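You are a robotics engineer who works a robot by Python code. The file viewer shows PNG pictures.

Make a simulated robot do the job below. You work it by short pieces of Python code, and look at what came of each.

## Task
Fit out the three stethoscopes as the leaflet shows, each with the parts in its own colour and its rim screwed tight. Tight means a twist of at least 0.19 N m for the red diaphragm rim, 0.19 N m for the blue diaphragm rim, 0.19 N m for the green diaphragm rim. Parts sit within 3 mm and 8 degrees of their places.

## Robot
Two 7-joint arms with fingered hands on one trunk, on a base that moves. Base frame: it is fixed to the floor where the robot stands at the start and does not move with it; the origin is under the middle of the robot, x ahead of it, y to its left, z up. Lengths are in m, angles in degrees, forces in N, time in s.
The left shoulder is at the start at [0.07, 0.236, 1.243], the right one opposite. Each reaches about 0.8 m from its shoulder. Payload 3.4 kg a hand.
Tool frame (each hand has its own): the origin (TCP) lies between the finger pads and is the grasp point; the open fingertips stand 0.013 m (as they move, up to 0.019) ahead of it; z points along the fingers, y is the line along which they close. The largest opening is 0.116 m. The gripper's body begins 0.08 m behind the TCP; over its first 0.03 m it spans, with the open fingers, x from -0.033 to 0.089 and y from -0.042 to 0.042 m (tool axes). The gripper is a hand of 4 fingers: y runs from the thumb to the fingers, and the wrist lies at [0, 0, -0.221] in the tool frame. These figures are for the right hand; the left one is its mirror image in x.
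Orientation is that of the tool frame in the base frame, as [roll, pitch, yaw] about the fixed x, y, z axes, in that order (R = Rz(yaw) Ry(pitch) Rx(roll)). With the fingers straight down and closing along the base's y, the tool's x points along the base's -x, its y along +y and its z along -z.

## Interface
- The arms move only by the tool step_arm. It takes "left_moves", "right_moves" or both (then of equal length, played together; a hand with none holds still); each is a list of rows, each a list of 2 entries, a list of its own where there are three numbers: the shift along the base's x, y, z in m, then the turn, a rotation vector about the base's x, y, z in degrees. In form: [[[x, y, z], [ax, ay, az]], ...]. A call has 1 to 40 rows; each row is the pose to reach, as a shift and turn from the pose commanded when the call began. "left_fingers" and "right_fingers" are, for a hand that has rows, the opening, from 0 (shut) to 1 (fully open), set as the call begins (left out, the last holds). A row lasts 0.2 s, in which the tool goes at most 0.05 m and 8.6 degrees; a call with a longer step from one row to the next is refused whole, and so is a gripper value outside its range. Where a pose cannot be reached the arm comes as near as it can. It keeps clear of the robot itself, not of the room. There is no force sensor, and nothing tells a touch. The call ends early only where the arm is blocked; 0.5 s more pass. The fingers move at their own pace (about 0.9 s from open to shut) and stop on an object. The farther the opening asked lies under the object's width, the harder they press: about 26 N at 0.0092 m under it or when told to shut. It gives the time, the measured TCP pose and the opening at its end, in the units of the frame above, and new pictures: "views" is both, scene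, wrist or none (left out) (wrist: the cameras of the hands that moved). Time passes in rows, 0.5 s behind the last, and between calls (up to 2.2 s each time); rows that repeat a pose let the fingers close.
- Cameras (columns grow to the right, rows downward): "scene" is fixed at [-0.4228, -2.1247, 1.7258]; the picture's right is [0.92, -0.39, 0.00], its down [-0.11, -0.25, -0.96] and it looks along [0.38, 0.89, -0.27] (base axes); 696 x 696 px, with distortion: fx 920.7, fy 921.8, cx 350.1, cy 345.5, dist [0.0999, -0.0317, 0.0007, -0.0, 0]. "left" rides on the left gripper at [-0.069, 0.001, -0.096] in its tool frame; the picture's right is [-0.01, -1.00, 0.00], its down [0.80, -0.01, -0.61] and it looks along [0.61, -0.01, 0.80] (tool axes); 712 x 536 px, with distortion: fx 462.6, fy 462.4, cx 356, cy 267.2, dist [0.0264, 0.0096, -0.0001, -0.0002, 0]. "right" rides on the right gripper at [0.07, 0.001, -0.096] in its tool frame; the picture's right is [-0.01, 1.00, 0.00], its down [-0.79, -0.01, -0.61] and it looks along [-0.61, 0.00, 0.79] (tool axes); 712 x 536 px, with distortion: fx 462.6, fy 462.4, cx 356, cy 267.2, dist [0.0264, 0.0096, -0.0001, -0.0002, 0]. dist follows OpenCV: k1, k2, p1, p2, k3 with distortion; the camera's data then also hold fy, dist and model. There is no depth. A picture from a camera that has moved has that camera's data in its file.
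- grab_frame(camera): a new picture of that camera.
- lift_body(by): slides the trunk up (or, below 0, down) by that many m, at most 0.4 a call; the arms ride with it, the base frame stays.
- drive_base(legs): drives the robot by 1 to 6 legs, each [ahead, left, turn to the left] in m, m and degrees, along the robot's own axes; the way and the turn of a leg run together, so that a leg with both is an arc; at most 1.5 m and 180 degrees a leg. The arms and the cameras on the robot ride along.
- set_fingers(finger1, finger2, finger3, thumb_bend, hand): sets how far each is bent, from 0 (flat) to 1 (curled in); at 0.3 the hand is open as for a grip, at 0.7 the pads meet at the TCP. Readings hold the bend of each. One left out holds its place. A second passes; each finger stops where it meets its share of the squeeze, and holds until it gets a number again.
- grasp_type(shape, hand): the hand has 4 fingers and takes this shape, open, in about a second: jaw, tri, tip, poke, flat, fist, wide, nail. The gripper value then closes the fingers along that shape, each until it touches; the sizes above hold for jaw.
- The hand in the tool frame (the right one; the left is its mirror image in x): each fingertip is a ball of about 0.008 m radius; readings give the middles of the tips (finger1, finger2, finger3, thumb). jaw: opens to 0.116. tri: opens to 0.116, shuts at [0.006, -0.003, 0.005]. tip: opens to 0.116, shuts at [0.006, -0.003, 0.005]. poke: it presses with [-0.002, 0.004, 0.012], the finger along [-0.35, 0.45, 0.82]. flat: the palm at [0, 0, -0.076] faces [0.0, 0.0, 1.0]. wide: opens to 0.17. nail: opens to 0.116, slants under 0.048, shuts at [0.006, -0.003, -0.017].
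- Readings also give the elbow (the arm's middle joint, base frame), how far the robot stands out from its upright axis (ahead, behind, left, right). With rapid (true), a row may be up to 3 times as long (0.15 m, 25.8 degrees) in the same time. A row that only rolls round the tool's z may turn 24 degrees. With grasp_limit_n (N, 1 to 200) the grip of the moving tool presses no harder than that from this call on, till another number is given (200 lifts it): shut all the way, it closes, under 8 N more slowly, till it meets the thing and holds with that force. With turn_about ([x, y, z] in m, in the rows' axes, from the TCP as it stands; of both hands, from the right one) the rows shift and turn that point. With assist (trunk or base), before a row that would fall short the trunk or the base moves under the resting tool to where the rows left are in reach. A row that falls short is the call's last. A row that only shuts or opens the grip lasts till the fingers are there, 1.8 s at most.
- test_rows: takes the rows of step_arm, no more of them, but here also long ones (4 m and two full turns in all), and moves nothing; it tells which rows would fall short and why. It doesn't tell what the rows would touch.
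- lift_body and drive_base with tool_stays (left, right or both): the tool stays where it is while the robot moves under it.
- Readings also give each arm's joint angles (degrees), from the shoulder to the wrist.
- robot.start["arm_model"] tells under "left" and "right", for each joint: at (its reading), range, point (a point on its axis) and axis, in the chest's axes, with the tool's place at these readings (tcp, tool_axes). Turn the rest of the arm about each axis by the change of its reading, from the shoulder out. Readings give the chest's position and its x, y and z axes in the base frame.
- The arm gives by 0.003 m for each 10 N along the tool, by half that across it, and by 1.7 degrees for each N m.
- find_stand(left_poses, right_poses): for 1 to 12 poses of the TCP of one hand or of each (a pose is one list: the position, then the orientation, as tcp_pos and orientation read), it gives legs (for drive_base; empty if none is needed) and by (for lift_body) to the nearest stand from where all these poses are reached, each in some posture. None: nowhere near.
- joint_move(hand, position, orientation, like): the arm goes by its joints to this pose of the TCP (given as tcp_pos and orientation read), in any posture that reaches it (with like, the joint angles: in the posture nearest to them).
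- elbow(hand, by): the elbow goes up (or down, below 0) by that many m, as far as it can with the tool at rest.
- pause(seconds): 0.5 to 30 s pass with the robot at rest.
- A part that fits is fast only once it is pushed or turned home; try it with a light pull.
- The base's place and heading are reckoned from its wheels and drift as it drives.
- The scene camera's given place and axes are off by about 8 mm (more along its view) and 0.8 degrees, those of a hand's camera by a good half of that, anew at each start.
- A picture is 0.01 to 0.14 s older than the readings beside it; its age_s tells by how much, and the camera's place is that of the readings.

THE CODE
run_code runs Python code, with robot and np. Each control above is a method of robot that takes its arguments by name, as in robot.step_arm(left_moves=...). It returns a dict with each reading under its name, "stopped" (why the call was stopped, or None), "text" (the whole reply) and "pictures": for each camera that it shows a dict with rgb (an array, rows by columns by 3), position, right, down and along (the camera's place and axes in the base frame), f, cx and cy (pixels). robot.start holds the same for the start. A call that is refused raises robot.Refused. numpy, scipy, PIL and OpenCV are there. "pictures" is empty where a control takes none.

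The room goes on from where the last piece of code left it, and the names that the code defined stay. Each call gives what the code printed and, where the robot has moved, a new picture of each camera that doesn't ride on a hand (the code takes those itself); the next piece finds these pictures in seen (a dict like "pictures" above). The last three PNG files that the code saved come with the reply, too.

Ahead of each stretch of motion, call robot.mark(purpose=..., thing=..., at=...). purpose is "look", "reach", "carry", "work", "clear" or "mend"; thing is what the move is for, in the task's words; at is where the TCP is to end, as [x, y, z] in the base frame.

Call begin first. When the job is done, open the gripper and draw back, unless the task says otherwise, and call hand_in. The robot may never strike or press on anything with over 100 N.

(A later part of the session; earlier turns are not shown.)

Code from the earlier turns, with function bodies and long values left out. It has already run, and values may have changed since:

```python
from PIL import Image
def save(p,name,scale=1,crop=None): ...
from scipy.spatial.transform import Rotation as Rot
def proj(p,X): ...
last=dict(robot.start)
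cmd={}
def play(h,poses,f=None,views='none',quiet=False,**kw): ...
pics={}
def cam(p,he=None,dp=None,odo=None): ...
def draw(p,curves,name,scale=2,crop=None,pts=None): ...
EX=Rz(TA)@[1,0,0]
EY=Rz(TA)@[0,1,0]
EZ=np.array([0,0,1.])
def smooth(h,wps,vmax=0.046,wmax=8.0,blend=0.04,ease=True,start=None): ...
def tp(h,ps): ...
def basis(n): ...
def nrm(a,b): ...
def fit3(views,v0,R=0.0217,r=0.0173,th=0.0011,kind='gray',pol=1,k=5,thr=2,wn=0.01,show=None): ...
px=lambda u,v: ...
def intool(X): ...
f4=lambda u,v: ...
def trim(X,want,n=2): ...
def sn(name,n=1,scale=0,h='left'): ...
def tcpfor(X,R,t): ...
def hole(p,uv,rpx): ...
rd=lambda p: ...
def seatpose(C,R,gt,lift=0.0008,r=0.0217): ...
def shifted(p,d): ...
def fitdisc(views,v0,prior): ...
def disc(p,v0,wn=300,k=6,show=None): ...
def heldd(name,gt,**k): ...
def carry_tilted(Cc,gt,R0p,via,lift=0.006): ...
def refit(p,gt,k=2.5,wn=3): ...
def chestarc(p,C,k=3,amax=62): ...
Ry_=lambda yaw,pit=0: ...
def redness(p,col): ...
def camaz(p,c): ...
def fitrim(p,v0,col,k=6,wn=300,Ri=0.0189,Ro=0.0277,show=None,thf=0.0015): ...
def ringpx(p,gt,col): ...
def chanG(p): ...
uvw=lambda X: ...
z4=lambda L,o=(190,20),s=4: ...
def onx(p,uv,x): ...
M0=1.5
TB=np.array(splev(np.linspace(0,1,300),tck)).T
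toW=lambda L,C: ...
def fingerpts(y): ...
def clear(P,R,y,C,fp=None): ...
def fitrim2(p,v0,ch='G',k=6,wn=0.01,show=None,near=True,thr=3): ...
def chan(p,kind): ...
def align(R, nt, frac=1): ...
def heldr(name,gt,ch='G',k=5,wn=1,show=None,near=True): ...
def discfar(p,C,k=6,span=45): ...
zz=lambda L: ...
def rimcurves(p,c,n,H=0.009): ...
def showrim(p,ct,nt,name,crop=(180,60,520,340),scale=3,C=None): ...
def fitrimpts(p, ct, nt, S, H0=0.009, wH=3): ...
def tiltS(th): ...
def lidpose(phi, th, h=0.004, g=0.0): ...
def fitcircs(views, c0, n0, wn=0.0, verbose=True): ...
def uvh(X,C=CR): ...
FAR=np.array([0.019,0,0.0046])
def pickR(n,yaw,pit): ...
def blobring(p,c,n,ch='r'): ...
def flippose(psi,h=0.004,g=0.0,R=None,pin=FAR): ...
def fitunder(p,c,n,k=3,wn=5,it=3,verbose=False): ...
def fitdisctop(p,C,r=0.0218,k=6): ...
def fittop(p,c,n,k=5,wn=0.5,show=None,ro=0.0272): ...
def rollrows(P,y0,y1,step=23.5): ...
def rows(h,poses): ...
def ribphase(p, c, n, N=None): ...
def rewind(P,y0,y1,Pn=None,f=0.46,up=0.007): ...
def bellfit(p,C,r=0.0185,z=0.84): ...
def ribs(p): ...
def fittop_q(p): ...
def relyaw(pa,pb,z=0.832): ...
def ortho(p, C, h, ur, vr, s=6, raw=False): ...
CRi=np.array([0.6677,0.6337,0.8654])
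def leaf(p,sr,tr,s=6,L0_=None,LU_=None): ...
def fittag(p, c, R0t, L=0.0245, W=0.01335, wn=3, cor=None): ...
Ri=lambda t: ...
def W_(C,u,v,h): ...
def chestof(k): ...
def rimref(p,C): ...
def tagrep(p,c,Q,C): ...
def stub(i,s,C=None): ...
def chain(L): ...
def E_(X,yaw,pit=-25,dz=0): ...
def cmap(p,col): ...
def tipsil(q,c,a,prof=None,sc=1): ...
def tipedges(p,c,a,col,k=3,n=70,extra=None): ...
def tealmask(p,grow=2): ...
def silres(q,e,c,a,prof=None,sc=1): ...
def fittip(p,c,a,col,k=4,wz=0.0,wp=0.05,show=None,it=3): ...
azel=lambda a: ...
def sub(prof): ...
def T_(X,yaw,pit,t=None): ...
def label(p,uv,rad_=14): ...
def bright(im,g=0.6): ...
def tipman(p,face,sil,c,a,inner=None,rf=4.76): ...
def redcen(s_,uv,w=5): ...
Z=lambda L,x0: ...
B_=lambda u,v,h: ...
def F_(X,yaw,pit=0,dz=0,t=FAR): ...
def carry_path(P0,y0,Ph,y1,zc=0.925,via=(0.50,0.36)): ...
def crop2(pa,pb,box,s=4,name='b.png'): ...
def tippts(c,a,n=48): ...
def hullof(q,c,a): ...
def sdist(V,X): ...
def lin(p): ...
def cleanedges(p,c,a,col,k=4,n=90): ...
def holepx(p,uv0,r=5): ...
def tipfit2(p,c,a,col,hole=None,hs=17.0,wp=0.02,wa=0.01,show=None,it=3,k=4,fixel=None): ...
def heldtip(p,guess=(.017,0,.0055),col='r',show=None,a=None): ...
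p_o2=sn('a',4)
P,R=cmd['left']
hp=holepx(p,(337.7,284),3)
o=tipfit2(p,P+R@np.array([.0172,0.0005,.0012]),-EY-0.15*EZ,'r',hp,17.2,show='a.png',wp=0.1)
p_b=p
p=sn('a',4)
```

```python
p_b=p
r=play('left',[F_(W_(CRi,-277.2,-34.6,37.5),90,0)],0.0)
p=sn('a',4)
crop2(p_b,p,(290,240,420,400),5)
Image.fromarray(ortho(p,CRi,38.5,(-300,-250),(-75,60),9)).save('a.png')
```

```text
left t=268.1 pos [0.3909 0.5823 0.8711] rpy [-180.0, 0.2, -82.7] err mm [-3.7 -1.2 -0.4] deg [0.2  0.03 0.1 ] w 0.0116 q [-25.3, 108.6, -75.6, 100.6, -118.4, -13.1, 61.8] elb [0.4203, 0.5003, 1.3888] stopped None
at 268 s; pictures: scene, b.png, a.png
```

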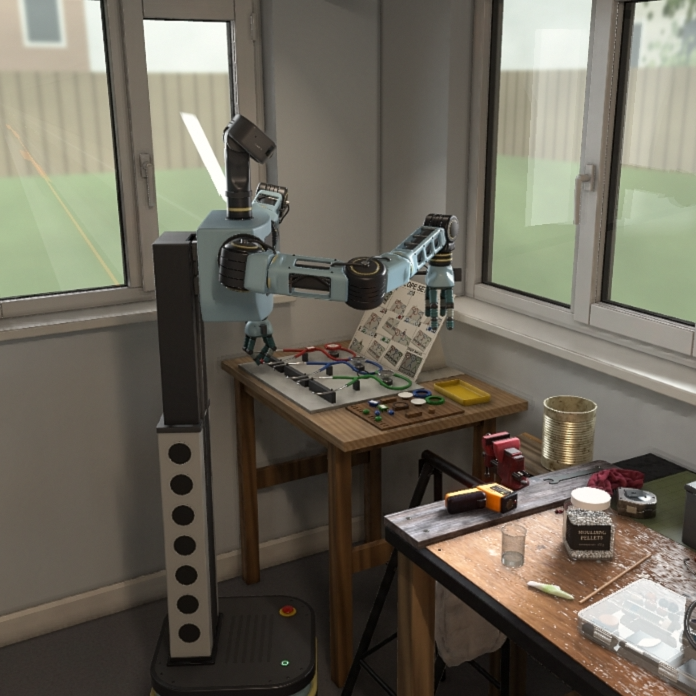

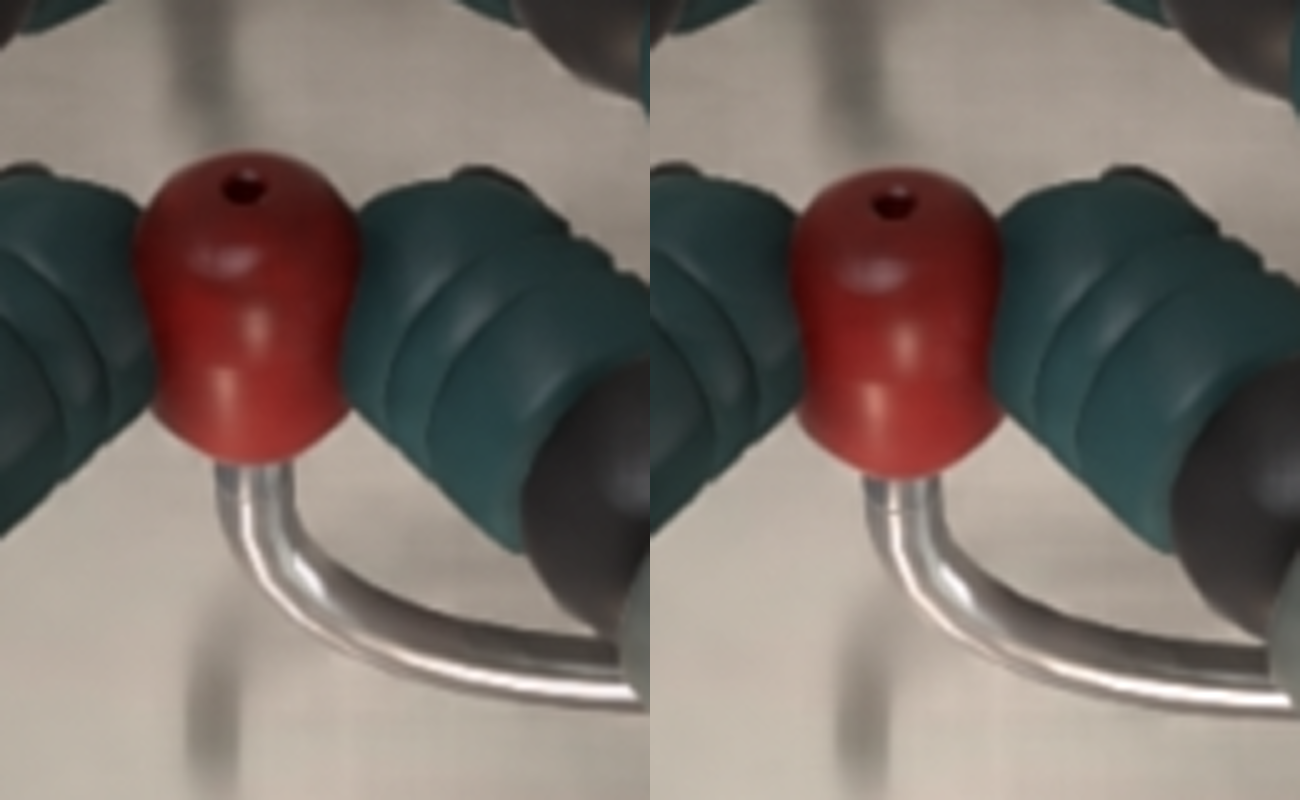

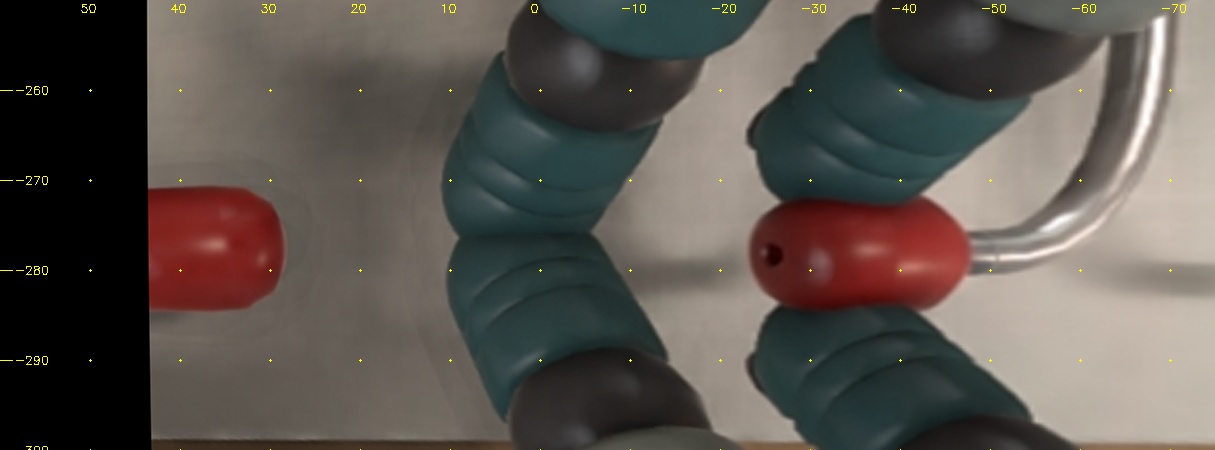

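```python
import linecache
src={}
for i in range(0,260):
    L=linecache.getlines('code%d'%i)
    if L: src[i]=''.join(L)
print(len(src))
for i,s in src.items():
    if 'seatpose(' in s or 'carry_tilted(' in s or 'leaf(' in s: print(i,end=' ')
print()
Gf=np.array([0.6747,0.3876,0.8416])
for k_,pp in pics.items():
    try:
        q=cam(pp);uv=proj(q,Gf)[0];d=np.linalg.norm(q['position']-Gf)
        if 0<uv[0]<712 and 0<uv[1]<536 and (Gf-q['position'])@q['along']>0.5*d: print(k_,uv.round(),round(d,3),end='; ')
    except Exception as e: pass
```

```text
224
59 60 61 67 68 69 70 141 142 223 
a1 [367. 233.] 0.449; a3 [339. 285.] 0.404; m1 [362. 154.] 0.199; g6 [132. 470.] 0.317; g7 [153. 505.] 0.354; g9 [138. 523.] 0.339; h0 [139. 521.] 0.339; h4 [ 45. 497.] 0.332; h9 [ 44. 499.] 0.332;
at 268 s; pictures: none, as the robot has not moved
```

```python
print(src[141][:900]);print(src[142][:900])
save(pics['m1'],'a.png',2,crop=(212,50,512,300))
CBl=CRi-EY*0.1667
Image.fromarray(ortho(pics['m1'],CBl,12,(-110,60),(-140,40),5)).save('b.png')
```

```text
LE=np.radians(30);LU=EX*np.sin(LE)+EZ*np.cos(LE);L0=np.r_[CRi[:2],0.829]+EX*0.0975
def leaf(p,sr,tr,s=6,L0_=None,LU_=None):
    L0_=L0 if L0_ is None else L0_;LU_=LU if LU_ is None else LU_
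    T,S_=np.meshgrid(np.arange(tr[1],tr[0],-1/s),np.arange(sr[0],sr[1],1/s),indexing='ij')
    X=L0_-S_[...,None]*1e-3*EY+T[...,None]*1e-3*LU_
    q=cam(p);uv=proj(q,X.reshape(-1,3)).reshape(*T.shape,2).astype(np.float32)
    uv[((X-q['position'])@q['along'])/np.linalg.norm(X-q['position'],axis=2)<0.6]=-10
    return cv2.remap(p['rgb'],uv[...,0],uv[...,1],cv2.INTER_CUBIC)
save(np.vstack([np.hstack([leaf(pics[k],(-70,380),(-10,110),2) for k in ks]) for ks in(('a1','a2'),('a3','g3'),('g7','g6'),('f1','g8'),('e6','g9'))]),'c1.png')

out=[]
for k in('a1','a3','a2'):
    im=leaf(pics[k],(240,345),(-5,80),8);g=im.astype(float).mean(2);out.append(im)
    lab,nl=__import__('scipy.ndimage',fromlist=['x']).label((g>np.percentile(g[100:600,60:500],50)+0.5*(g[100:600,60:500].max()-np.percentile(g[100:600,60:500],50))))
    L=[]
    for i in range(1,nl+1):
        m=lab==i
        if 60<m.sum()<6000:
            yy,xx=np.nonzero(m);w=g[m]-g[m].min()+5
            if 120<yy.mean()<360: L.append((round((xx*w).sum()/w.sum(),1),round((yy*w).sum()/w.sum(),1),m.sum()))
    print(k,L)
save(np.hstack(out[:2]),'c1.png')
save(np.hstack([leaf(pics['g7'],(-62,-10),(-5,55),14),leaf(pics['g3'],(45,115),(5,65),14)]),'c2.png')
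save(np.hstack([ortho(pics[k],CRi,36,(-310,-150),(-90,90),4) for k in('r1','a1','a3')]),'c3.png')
at 268 s; pictures: a.png, b.png
```

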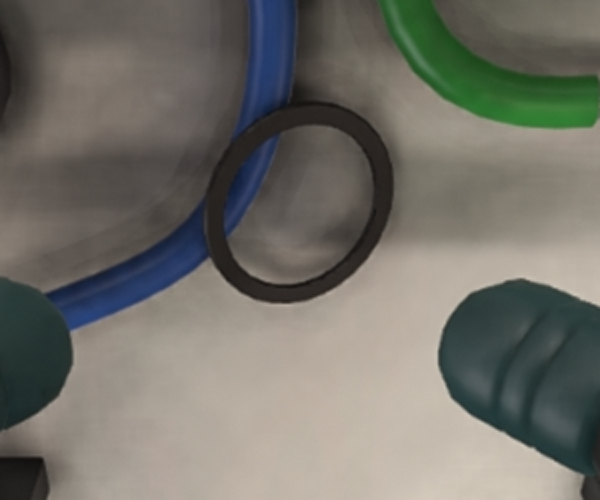

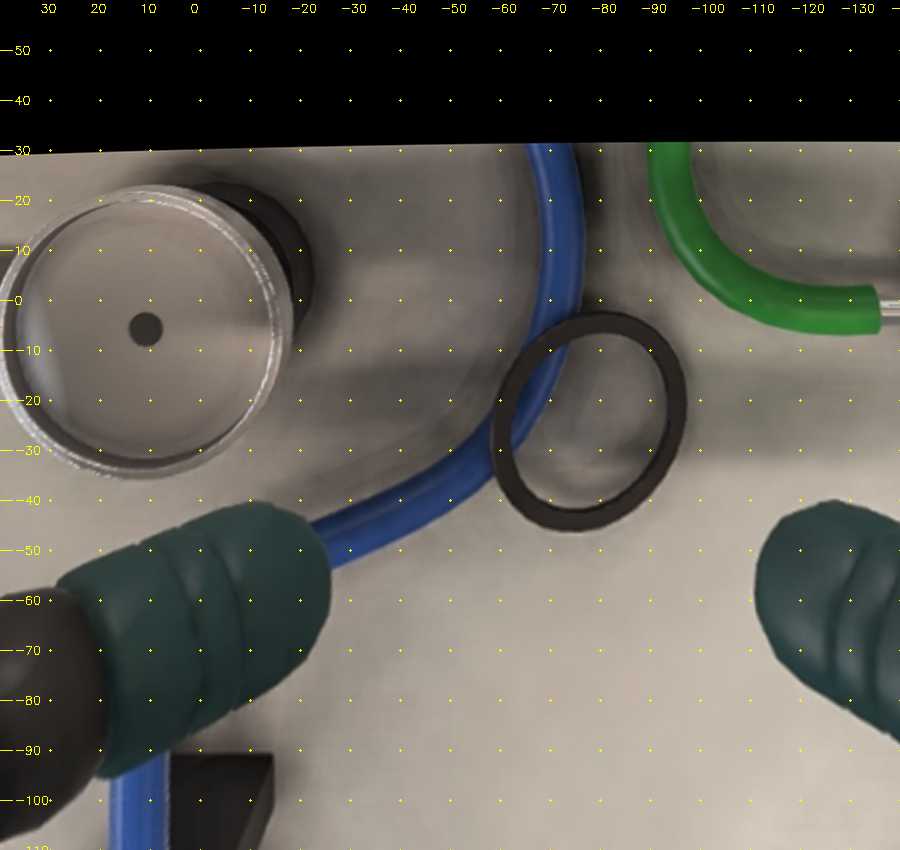

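```python
from scipy.optimize import minimize
from scipy.spatial import cKDTree
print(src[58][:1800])
TBd=TB[:140]; tree=cKDTree(TBd)
def ringpts(c,n,rs=(17.3,19.5,21.7),N=120):
    a,b=basis(n);t=np.linspace(0,2*np.pi,N,endpoint=False)
    return np.vstack([c+r*(np.outer(np.cos(t),a)+np.outer(np.sin(t),b)) for r in rs])
def rest(uc,vc,rt=4.25):
    def hmin(ab):
        n=np.array([ab[0],ab[1],1.]);n/=np.linalg.norm(n);X=ringpts(np.array([uc,vc,0.]),n)
        need=(M0+0.5-X[:,2]).max()
        d2=((X[:,None,:2]-TBd[None,::2,:2])**2).sum(2);m=d2<(rt+.55)**2
        if m.any(): need=max(need,(TBd[None,::2,2]+np.sqrt(np.clip((rt+.55)**2-d2,0,None))-X[:,None,2])[m].max())
        return need
    s=minimize(hmin,[0,-0.44],method='Nelder-Mead',options=dict(xatol=.003,fatol=.01,initial_simplex=[[0,-.44],[-.15,-.44],[0,-.3]]))
    n=np.r_[s.x,1];return np.array([uc,vc,s.fun]),n/np.linalg.norm(n)
def bestpinch(c,n,low=9.3):
    a=np.cross([0,1,0],n);a/=np.linalg.norm(a);b=np.cross(n,a);best=None
    for th in np.arange(-50,30,1.):
        d=a*np.cos(np.radians(th))+b*np.sin(np.radians(th));w=[]
        for s in(1,-1):
            offs=np.arange(0,6,.2);B=c+s*d*(21.7+np.sqrt(64-np.clip(offs-.5,0,None)**2))[:,None]+offs[:,None]*n
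            ok=(B[:,2]>=M0+low)&(tree.query(B)[0]>=12.4);w.append(offs[ok][0] if ok.any() else 9)
        if best is None or max(w)<best[0]: best=(max(w),th)
    return best
print(rest(-26.5,-77.5))
for uc in (-26.5,-32,-38,-44,-50,-56):
    row=[]
    for vc in (-82,-77.5,-73,-68,-63,-58,-52):
        c,n=rest(uc,vc);b=bestpinch(c,n);row.append('%4.1f/%2.0f°/%3.1f@%3.0f'%(c[2],np.degrees(np.arccos(n[2])),b[0],b[1]))
    print(uc,row)
```

```text
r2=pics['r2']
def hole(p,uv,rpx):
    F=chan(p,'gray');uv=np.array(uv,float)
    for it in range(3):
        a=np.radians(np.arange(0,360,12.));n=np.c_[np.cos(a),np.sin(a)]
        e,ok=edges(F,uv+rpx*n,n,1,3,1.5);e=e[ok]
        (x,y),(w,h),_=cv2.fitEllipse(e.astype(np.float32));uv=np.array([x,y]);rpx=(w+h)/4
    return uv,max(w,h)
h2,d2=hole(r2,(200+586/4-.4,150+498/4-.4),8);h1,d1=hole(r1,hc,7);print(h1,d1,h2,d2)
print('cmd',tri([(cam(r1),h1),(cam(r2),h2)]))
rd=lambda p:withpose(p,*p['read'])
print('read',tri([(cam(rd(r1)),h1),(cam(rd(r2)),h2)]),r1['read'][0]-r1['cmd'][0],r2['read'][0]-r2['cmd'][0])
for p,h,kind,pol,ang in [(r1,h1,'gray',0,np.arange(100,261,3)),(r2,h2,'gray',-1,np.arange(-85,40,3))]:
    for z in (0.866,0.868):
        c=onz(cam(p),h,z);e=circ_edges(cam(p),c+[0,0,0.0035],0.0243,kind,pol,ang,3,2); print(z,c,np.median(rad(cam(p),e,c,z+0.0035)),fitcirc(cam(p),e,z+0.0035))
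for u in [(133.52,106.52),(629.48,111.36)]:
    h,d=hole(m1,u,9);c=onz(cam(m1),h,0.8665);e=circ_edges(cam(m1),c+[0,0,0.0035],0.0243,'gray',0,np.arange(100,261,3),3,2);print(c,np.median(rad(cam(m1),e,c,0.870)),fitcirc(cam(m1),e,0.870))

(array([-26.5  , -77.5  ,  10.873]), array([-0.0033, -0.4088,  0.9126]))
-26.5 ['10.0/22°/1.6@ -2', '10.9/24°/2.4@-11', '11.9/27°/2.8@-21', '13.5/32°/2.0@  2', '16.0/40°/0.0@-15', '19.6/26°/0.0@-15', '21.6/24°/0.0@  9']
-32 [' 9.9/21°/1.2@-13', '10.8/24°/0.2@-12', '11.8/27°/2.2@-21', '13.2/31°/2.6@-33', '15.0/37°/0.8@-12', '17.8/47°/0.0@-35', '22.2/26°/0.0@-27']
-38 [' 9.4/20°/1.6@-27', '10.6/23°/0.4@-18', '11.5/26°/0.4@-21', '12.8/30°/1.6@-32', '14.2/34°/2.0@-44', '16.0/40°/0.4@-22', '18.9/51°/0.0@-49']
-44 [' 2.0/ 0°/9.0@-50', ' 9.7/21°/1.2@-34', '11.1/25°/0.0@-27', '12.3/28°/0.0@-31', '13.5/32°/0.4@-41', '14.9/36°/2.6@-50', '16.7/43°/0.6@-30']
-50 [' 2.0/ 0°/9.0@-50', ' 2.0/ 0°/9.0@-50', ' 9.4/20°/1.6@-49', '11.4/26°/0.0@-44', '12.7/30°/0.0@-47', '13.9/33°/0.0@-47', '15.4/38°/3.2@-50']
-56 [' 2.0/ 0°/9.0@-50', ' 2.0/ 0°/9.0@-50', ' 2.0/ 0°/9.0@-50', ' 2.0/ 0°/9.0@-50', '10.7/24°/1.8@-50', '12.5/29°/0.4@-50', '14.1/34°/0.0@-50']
at 268 s; pictures: none, as the robot has not moved
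```

```python
CBl=CRi-EY*0.1667
Gf=W_(CBl,-26,-77.5,11)
robot.mark(purpose='mend',thing='fallen gasket for the blue stethoscope',at=[float(x) for x in np.round(F_(Gf,79,-10)[0],4)])
P0,R0=cmd['left']
Ph,Rh=F_(Gf,79,-10,0.03)
ps=[(P0,R0)]+smooth('left',[(P0+[0,0,0.035],R0),F_(W_(CBl,-70,-45,72),81,-9),(Ph,Rh)],blend=0.025)
t=tp('left',ps);print(t,len(ps))
print([round(float(clear(P,R,0.0335,CBl).min()),1) for P,R in ps[-5:]])
if t.startswith('every'):
    r=play('left',ps,0.44,grasp_limit_n=2)
    p=sn('k1',4,1)
    n0=np.array([0.05,-0.44,1])
    g=fit3([p],np.r_[Gf,n0[0],n0[1]],kind='gray',k=8,wn=1,show='c1.png');print(g,uvh(g[0][:3],CBl))
```

```text
left hand would fall short: row 9, 10, 11 (row 9: joint 2, 5 at its end (1 is at the shoulder); short by 0.022 m and 1.0 degrees; another posture of the arm reaches the last pose; with assist the robot looks for a place from which the rows are in reach) 11
[38.7, 30.2, 28.3, 13.0, 9.9]
at 269 s; pictures: scene
```

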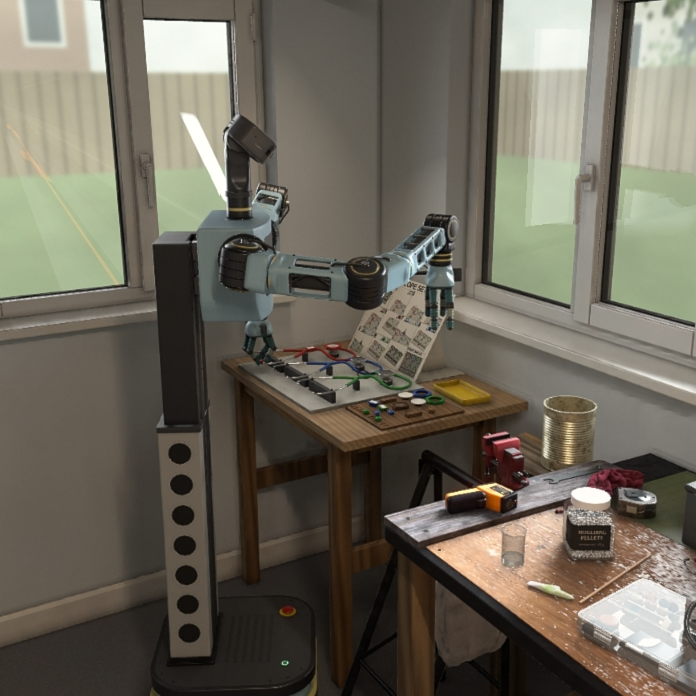

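```python
def trypath(wps,pre=[],**k):
    ps=list(pre)+smooth('left',wps,**k);return ps,tp('left',ps)
for via in [(0.47,0.46),(0.48,0.42),(0.50,0.38),(0.52,0.34),(0.46,0.40)]:
  for yv in (85,):
    ps,t=trypath([(P0+[0,0,0.035],R0),(np.r_[via,0.915],Ry_(yv,-3)),F_(W_(CBl,-60,-80,70),80,-9),(Ph,Rh)],[(P0,R0)],blend=0.03)
    print(via,len(ps),t[:150])
print(last['left_joint angles'], last['chest position'])
```

```text
(0.47, 0.46) 11 every row is in reach
(0.48, 0.42) 12 every row is in reach
(0.5, 0.38) 12 every row is in reach
(0.52, 0.34) 13 every row is in reach
(0.46, 0.4) 12 every row is in reach
[-25.3, 108.6, -75.6, 100.6, -118.4, -13.1, 61.8] [0.1456, 0.063, 1.3322]
at 271 s; pictures: scene
```

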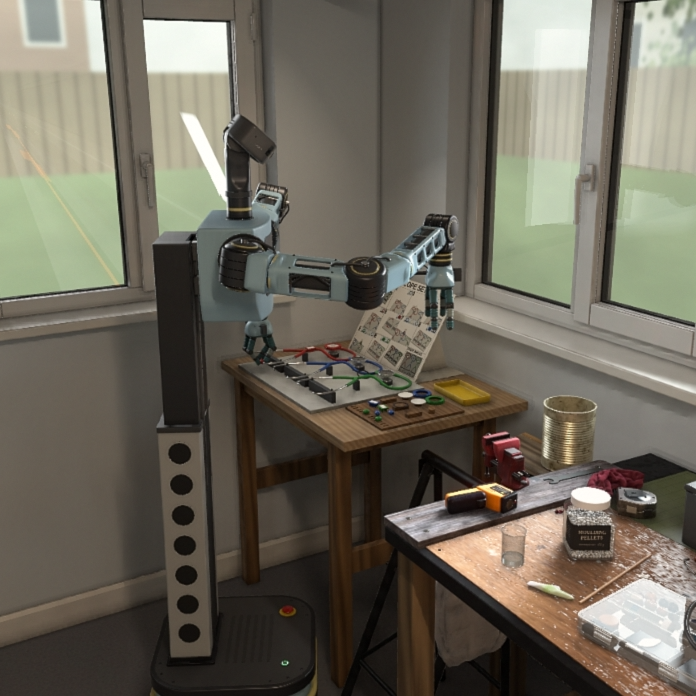

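```python
ps,t=trypath([(P0+[0,0,0.035],R0),(np.r_[0.485,0.43,0.915],Ry_(85,-3)),F_(W_(CBl,-60,-80,70),80,-9),(Ph,Rh)],[(P0,R0)],blend=0.03)
ext=[F_(Gf,79,-10),F_(W_(CBl,-44,-70,14),60,-10),F_(W_(CBl,-44,-70,60),60,-10),F_(W_(CBl,0,0,62),70,-12),F_(W_(CBl,0,0,49),70,-16)]
t2=chain(ps+ext);print(t,'|',t2)
if t.startswith('every') and t2.startswith('every'):
    r=play('left',ps,0.44,grasp_limit_n=2)
    p=sn('k1',4,1)
    n0=np.array([0.05,-0.44,1])
    g=fit3([p],np.r_[Gf,n0[0],n0[1]],kind='gray',k=8,wn=1,show='c1.png');print(g,uvh(g[0][:3],CBl))
```

```text
every row is in reach | every row is in reach
left t=276.6 pos [0.6705 0.4055 0.8785] rpy [180.0, 9.9, -93.9] err mm [-3.2 -0.5  0.3] deg [-0.1   0.01 -0.1 ] w 0.0515 q [7.0, 70.3, -32.1, 88.5, -120.2, 70.9, 30.1] elb [0.413, 0.4818, 1.2322] stopped None
(array([ 0.6727,  0.3876,  0.8408,  0.0656, -0.4416]), 0.087, 179) [-25.9 -78.1  11.4]
at 277 s; pictures: scene, k1.png, c1.png
```

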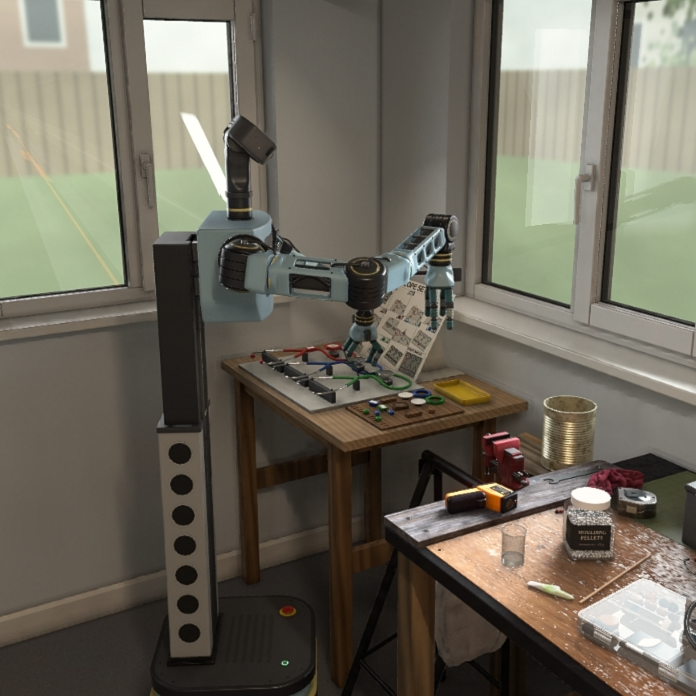

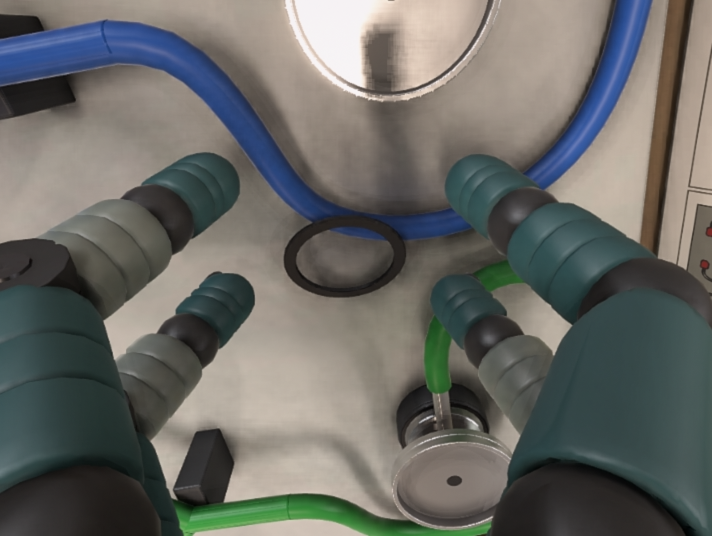

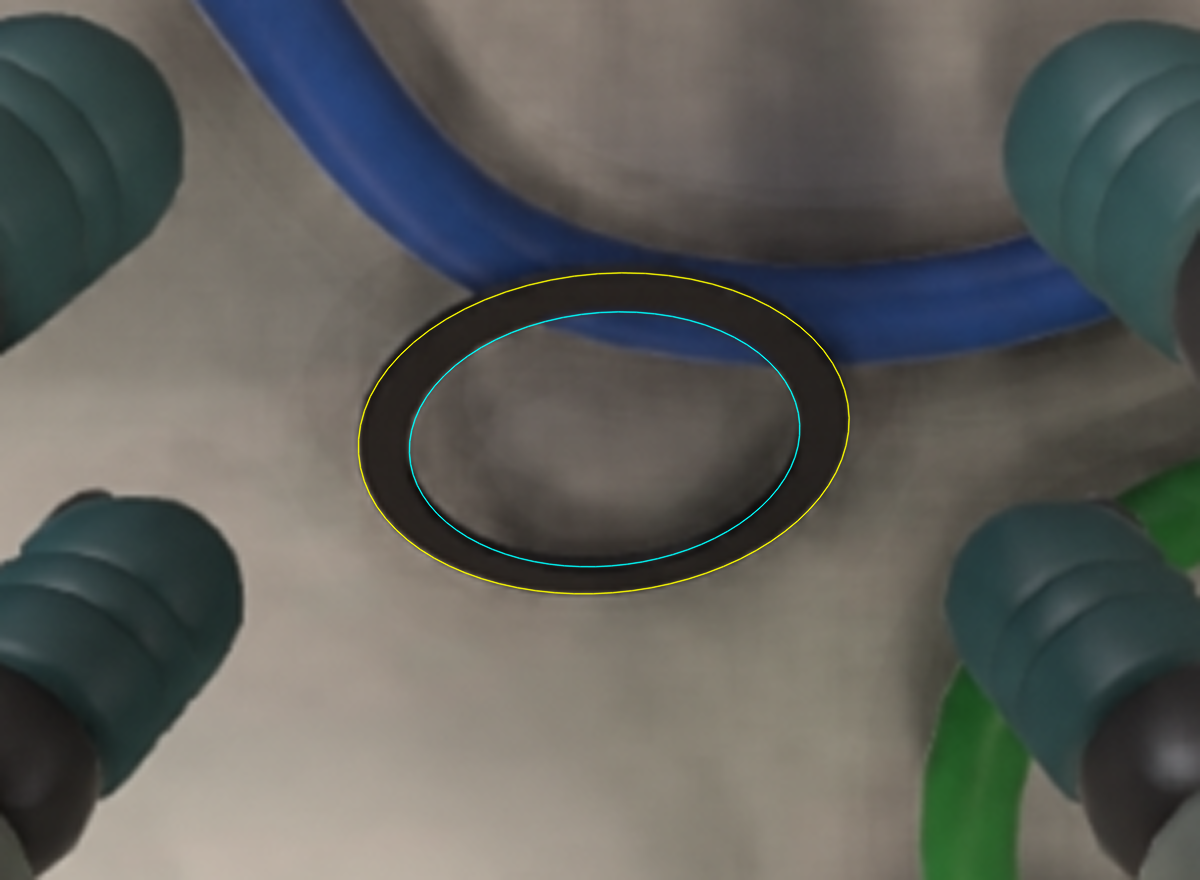

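```python
k1=p;q=cam(p)
cb_=chestarc(p,CBl) if False else None
def tube_edges(q,L,C,r=4.25):
    X=toW(L,C);T=np.gradient(X,axis=0);V=X-q['position'];N=np.cross(T,V);N/=np.linalg.norm(N,axis=1,keepdims=True)
    return [proj(q,X+N*r*1e-3),proj(q,X-N*r*1e-3)]
draw(p,tube_edges(q,TB[:150],CBl)+tube_edges(q,TB[220:]+[0,-166.7,0],CBl),'c1.png',3,(190,60,560,360))
Image.fromarray(ortho(p,CBl,8,(-75,40),(-120,-20),9)).save('a.png')
gk=g[0];cg=uvh(gk[:3],CBl);nn=nrm(*gk[3:]);ng=np.array([nn@EX,nn@EY,nn[2]]);print(cg,ng,bestpinch(cg,ng),bestpinch(cg,ng,8.2))
```

```text
[-25.9 -78.1  11.4] [ 0.0089 -0.4076  0.9131] (np.float64(2.0), np.float64(-10.0)) (np.float64(1.0), np.float64(-11.0))
at 277 s; pictures: c1.png, a.png
```

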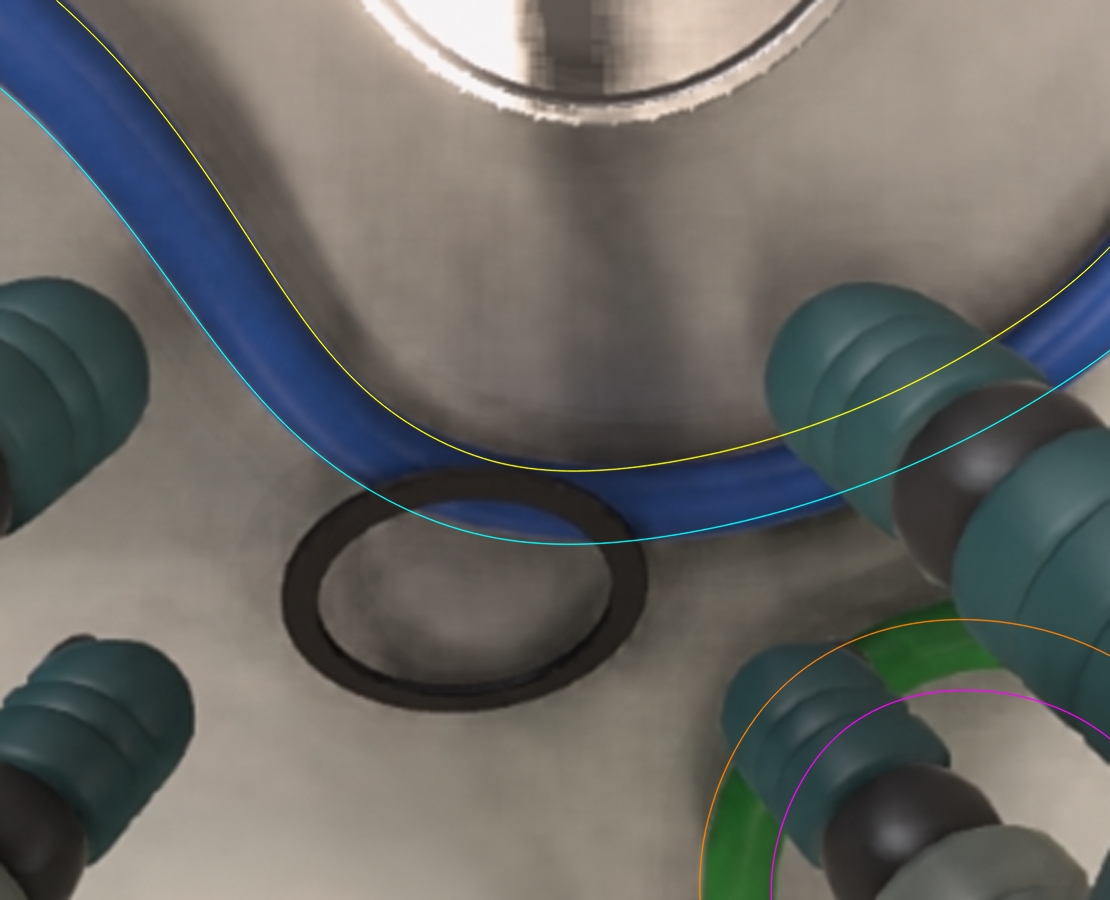

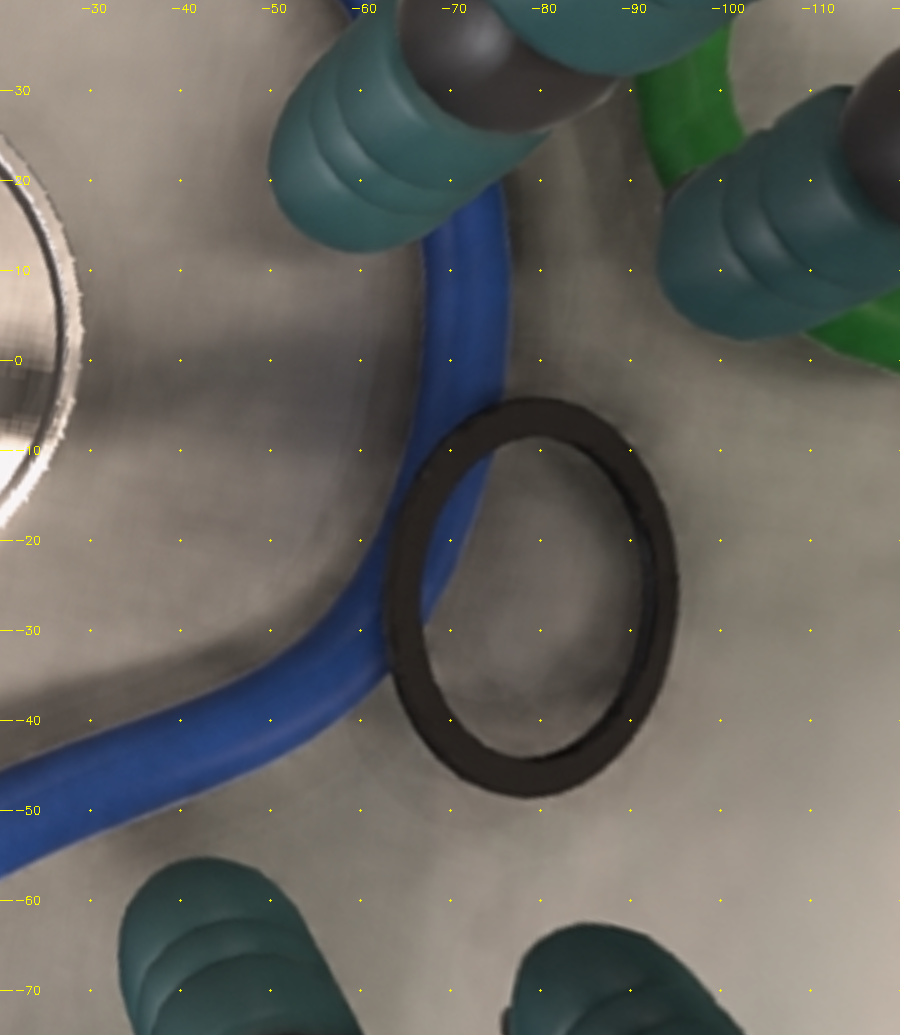

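```python
def Lw(d): return d[0]*EX+d[1]*EY+d[2]*EZ
def pinchpose(c,n,th,off=(0,0),pit=-8,C=None):
    C=CBl if C is None else C
    a=np.cross([0,1,0],n);a/=np.linalg.norm(a);b=np.cross(n,a);d=a*np.cos(np.radians(th))+b*np.sin(np.radians(th))
    Bp=c+29.7*d+off[0]*n;Bm=c-29.7*d+off[1]*n
    y=Lw(Bm-Bp);y/=np.linalg.norm(y);x=np.cross(y,-EZ);x/=np.linalg.norm(x);z=np.cross(x,y)
    R=np.c_[x,y,z];R=Rot.from_rotvec(y*np.radians(pit)).as_matrix()@R
    X=W_(C,*((Bp+Bm)/2));return (tcpfor(X,R,FAR),R),Bp,Bm
(Pg,Rg),Bp,Bm=pinchpose(cg,ng,-11,(1.4,0),-8);print(Bp,Bm,np.round(Rg,3),np.round(Ry_(79,-8),3),sep='\n')
print(clear(Pg,Rg,0.0335,CBl).round(1));print(clear(Pg,Rg,0.0297,CBl).round(1))
for dz in (0.004,0.008,0.012,0.02): print(dz,clear(Pg+[0,0,dz],Rg,0.0335,CBl).min(0).round(1))
```

```text
[  3.2429 -83.8456  10.0846]
[-55.0304 -72.925   13.9938]
[[-0.068 -0.996 -0.057]
 [-0.988  0.059  0.143]
 [-0.139  0.066 -0.988]]
[[-0.066 -0.998  0.009]
 [-0.988  0.066  0.139]
 [-0.139  0.    -0.99 ]]
[[12.1  5.2 20. ]
 [-0.3  9.6 30.9]
 [-2.7 -0.1 46.6]
 [18.8  4.3 62. ]]
[[13.2  5.5 18.4]
 [-3.4  9.4 28.4]
 [-1.1  0.2 46.2]
 [16.1  4.1 60.3]]
0.004 [-1.5  3.9 18.6]
0.008 [-1.5  7.9 17.7]
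0.012 [-0.5 11.9 17.4]
0.02 [ 4.1 19.9 17.4]
at 277 s; pictures: none, as the robot has not moved
```

```python
TBg=TB+[0,-166.7,0]
def clr(P,R,y,C=None):
    C=CBl if C is None else C
    F=fingerpts(y)@R.T+P;o=[]
    for Ff in F:
        L=np.c_[(Ff-C)@EX,(Ff-C)@EY,Ff[:,2]-C[2]+0.036]*1e3
        o.append([np.linalg.norm(L[:,None]-T[None],axis=2).min()-12.4 for T in (TB,TBg)]+[L[:,2].min()-8-M0])
    return np.array(o)
for pit in (-40,-32,-24,-16,-8,0,6,12):
    (Pg,Rg),Bp,Bm=pinchpose(cg,ng,-11,(1.4,0),pit)
    o=[]
    for y in (0.0322,0.0297):
        c_=clr(Pg,Rg,y);o.append((c_[1,0],c_[0,0],c_[2,0],c_[2,1],c_[:2,2].min()))
    print(pit,np.round(o,1).tolist())
```

```text
-40 [[6.9, 19.0, 0.5, -8.1, 24.5], [5.8, 19.3, 0.0, -7.7, 24.7]]
-32 [[2.4, 17.1, 0.5, -6.3, 20.2], [1.1, 17.6, 0.1, -5.8, 20.3]]
-24 [[-1.1, 15.3, 0.6, -4.9, 15.5], [-3.0, 15.9, 0.1, -3.9, 15.6]]
-16 [[-2.6, 13.8, 0.6, -3.5, 10.5], [-4.9, 14.4, 0.2, -2.3, 10.7]]
-8 [[-1.2, 12.6, 0.7, -2.1, 5.3], [-3.3, 13.3, 0.2, -1.0, 5.5]]
0 [[1.1, 11.7, 0.7, -0.8, 0.0], [-1.1, 12.5, 0.3, 0.3, 0.2]]
6 [[2.7, 11.2, 0.7, 0.1, -3.9], [0.5, 12.0, 0.3, 1.3, -3.8]]
12 [[4.3, 10.9, 0.8, 0.7, -7.9], [2.1, 11.7, 0.3, 2.1, -7.7]]
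at 277 s; pictures: none, as the robot has not moved
```

```python
NEAR=np.array([-0.019,0,0.0046]);HK=np.array([-0.019,-0.0335,0.0046])
hk=lambda u,v,h,yaw=79,pit=0:F_(W_(CBl,u,v,h),yaw,pit,0,HK)
ps=smooth('left',[hk(-30.5,-77,36),hk(-31,-76.5,22)],blend=0.01)+[hk(-31,-76.5,14.5),hk(-34.5,-74.3,14.4),hk(-40,-70.6,14.1),hk(-46,-66.4,13.7),hk(-51.2,-62.7,13.4)]
for P,R in ps: print(uvh(P+R@HK,CBl),clr(P,R,0.0335).min(0).round(1),clear(P,R,0.0335,CBl)[:,2].min().round(1))
print(tp('left',ps))
```

```text
[ -1.1 -57.2  43.6] [21.1 11.9 29.4] 25.2
[-28.4 -75.5  36. ] [14.3 24.4 25.9] 28.8
[-31.  -76.5  22. ] [ 4.9 20.  12.1] 23.7
[-31.  -76.5  14.5] [ 2.1 15.3  4.6] 20.9
[-34.5 -74.3  14.4] [ 2.3 18.3  4.5] 23.7
[-40.  -70.6  14.1] [ 2.7 22.9  4.2] 28.7
[-46.  -66.4  13.7] [ 3.8 28.2  3.8] 34.1
[-51.2 -62.7  13.4] [ 5.2 32.7  3.5] 39.1
every row is in reach
at 277 s; pictures: scene
```

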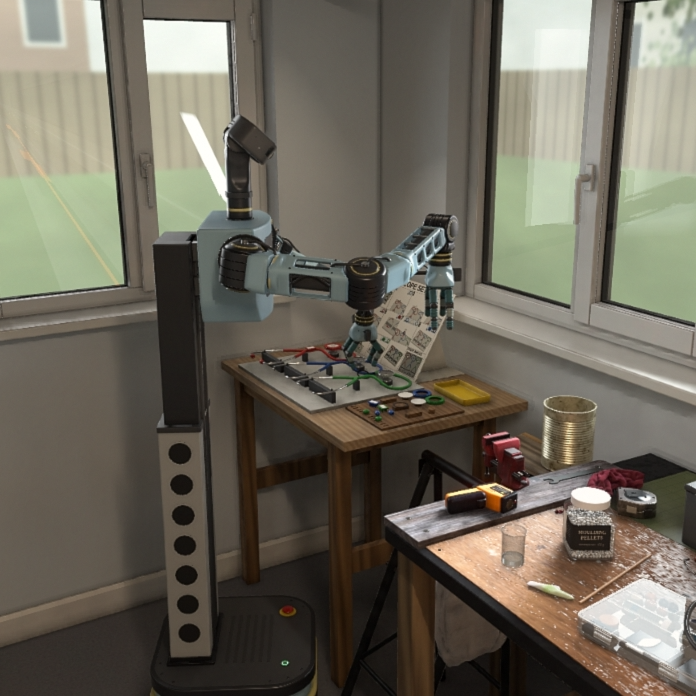

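```python
ps1=ps[:5]+[hk(-39,-71.3,14.1),hk(-44,-67.8,13.8)]
r=play('left',ps1,0.44)
p=sn('k2',4,1)
c0=W_(CBl,-36.5,-73.5,11.8)
g=fit3([p],np.r_[c0,-0.1,-0.44],kind='gray',k=10,wn=1,show='c1.png');print(g,uvh(g[0][:3],CBl))
```

```text
left t=278.5 pos [0.6168 0.3779 0.8468] rpy [180.0, 0.3, -93.9] err mm [-2.  -0.9 -1. ] deg [ 0.3  -0.02 -0.1 ] w 0.0515 q [-5.8, 76.0, -31.3, 95.2, -111.3, 55.7, 32.0] elb [0.3984, 0.4987, 1.249] stopped None
(array([ 0.6617,  0.3898,  0.843 , -0.0362, -0.4895]), 0.07, 115) [-36.5 -74.5  13.6]
at 279 s; pictures: scene, k2.png, c1.png
```

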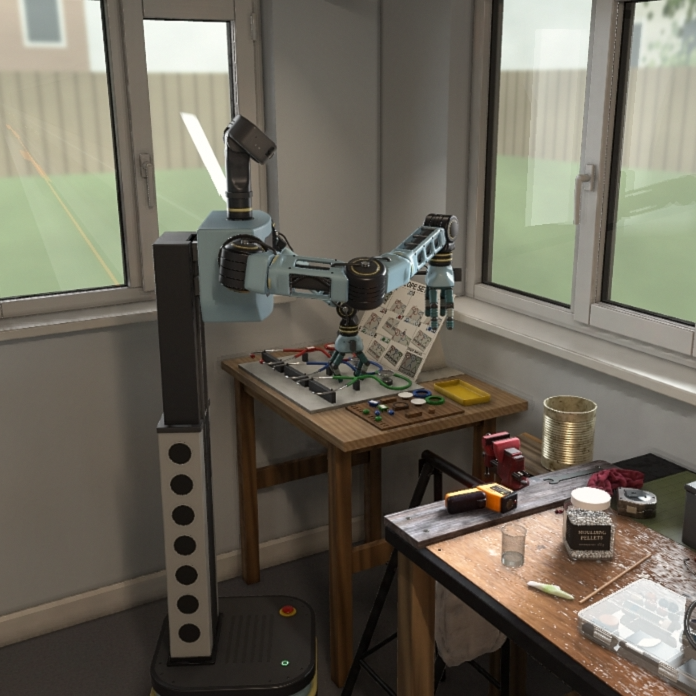

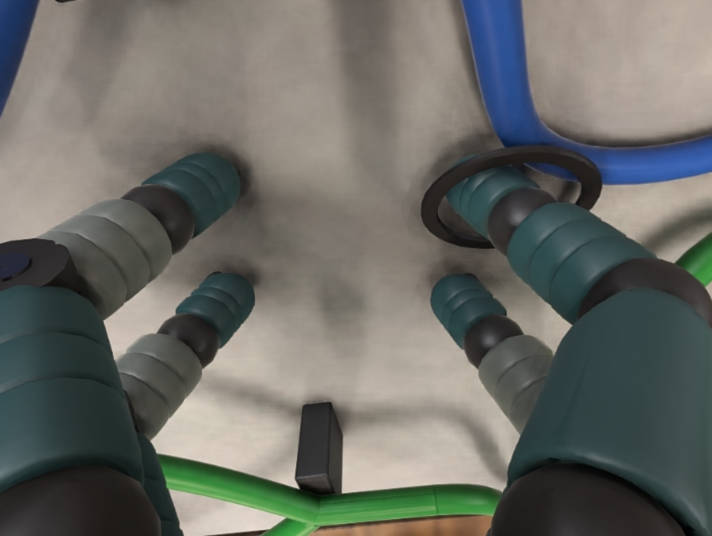

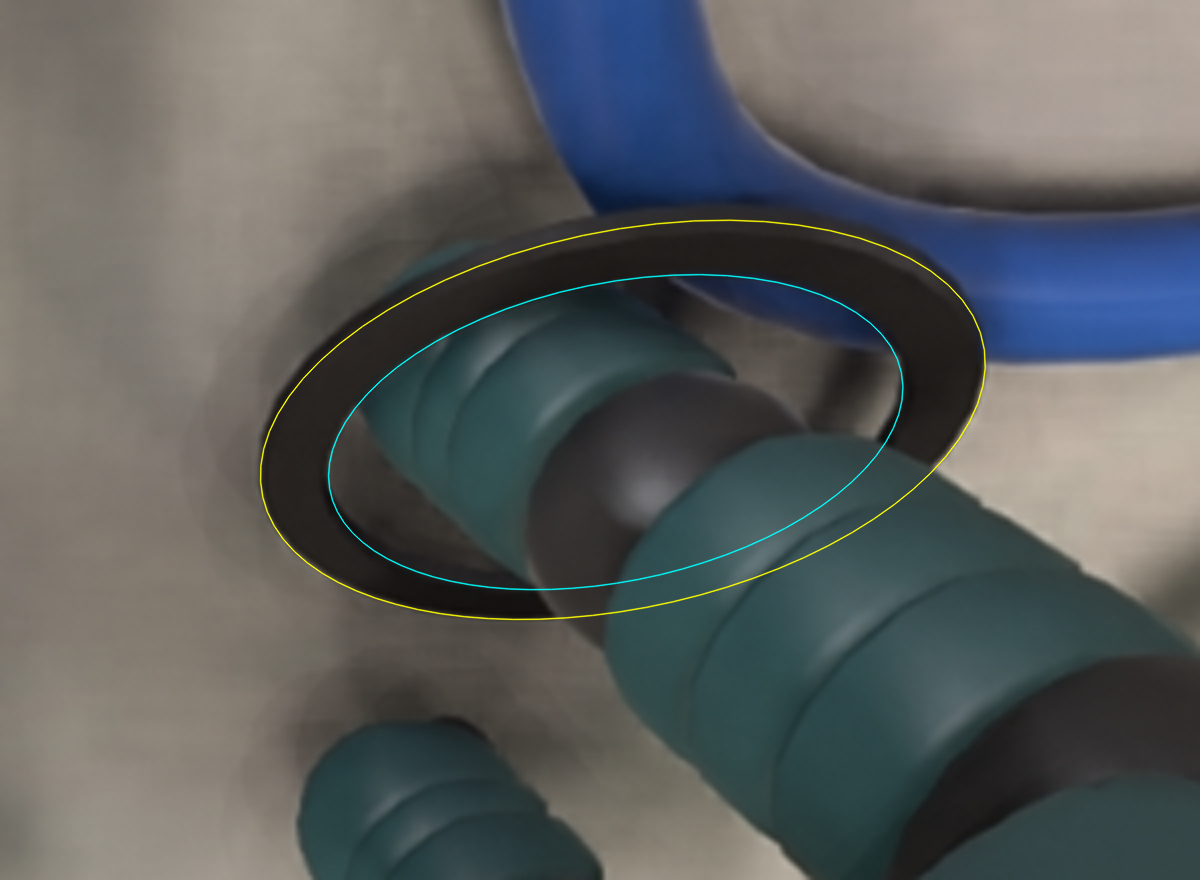

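```python
N_=lambda X,yaw,pit=0,dz=0:F_(X,yaw,pit,dz,NEAR)
ps=[hk(-48,-65,13.5),hk(-52,-62,13.3),hk(-52.1,-62,13.3),hk(-47,-67,14.5),hk(-44,-68.5,24)]+smooth('left',[hk(-36,-73,33,74),N_(W_(CBl,-44,-69,31),62)],start=hk(-44,-68.5,24),blend=0.008)
for P,R in ps: print(uvh(P+R@HK,CBl),clr(P,R,0.0335).min(0).round(1),clear(P,R,0.0335,CBl)[:,2].min().round(1))
t=tp('left',ps);print(t)
if t.startswith('every'):
    r=play('left',ps,0.44)
    p=sn('k3',4,1)
    c0=W_(CBl,-44,-69,12.5)
    g=fit3([p],np.r_[c0,-0.2,-0.46],kind='gray',k=12,wn=1,show='c1.png');print(g,uvh(g[0][:3],CBl))
```

```text
[-48.  -65.   13.5] [ 4.2 29.8  3.6] 36.0
[-52.  -62.   13.3] [ 5.3 33.4  3.4] 40.0
[-52.1 -62.   13.3] [ 5.4 33.5  3.4] 40.1
[-47.  -67.   14.5] [ 5.2 29.3  4.6] 34.3
[-44.  -68.5  24. ] [ 7.  32.5 14.1] 36.0
[-38.8 -71.4  29.8] [ 9.5 33.3 19.9] 34.7
[-29.  -76.7  32.4] [11.8 28.5 22.5] 29.2
[-19.  -82.2  31.4] [12.9 21.3 21.5] 22.1
[-14.4 -84.7  31. ] [13.9 16.6 21.1] 19.1
every row is in reach
left t=281.0 pos [0.6431 0.3768 0.8653] rpy [-179.9, 0.1, -110.8] err mm [-3.7  0.2  0.3] deg [ 0.06 -0.13 -0.  ] w 0.0515 q [-0.1, 74.3, -31.2, 92.2, -109.6, 60.5, 11.8] elb [0.4048, 0.495, 1.2453] stopped None
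(array([ 0.6536,  0.3929,  0.8432, -0.1619, -0.5052]), 0.073, 174) [-44.2 -70.4  13.8]
at 281 s; pictures: scene, k3.png, c1.png
```

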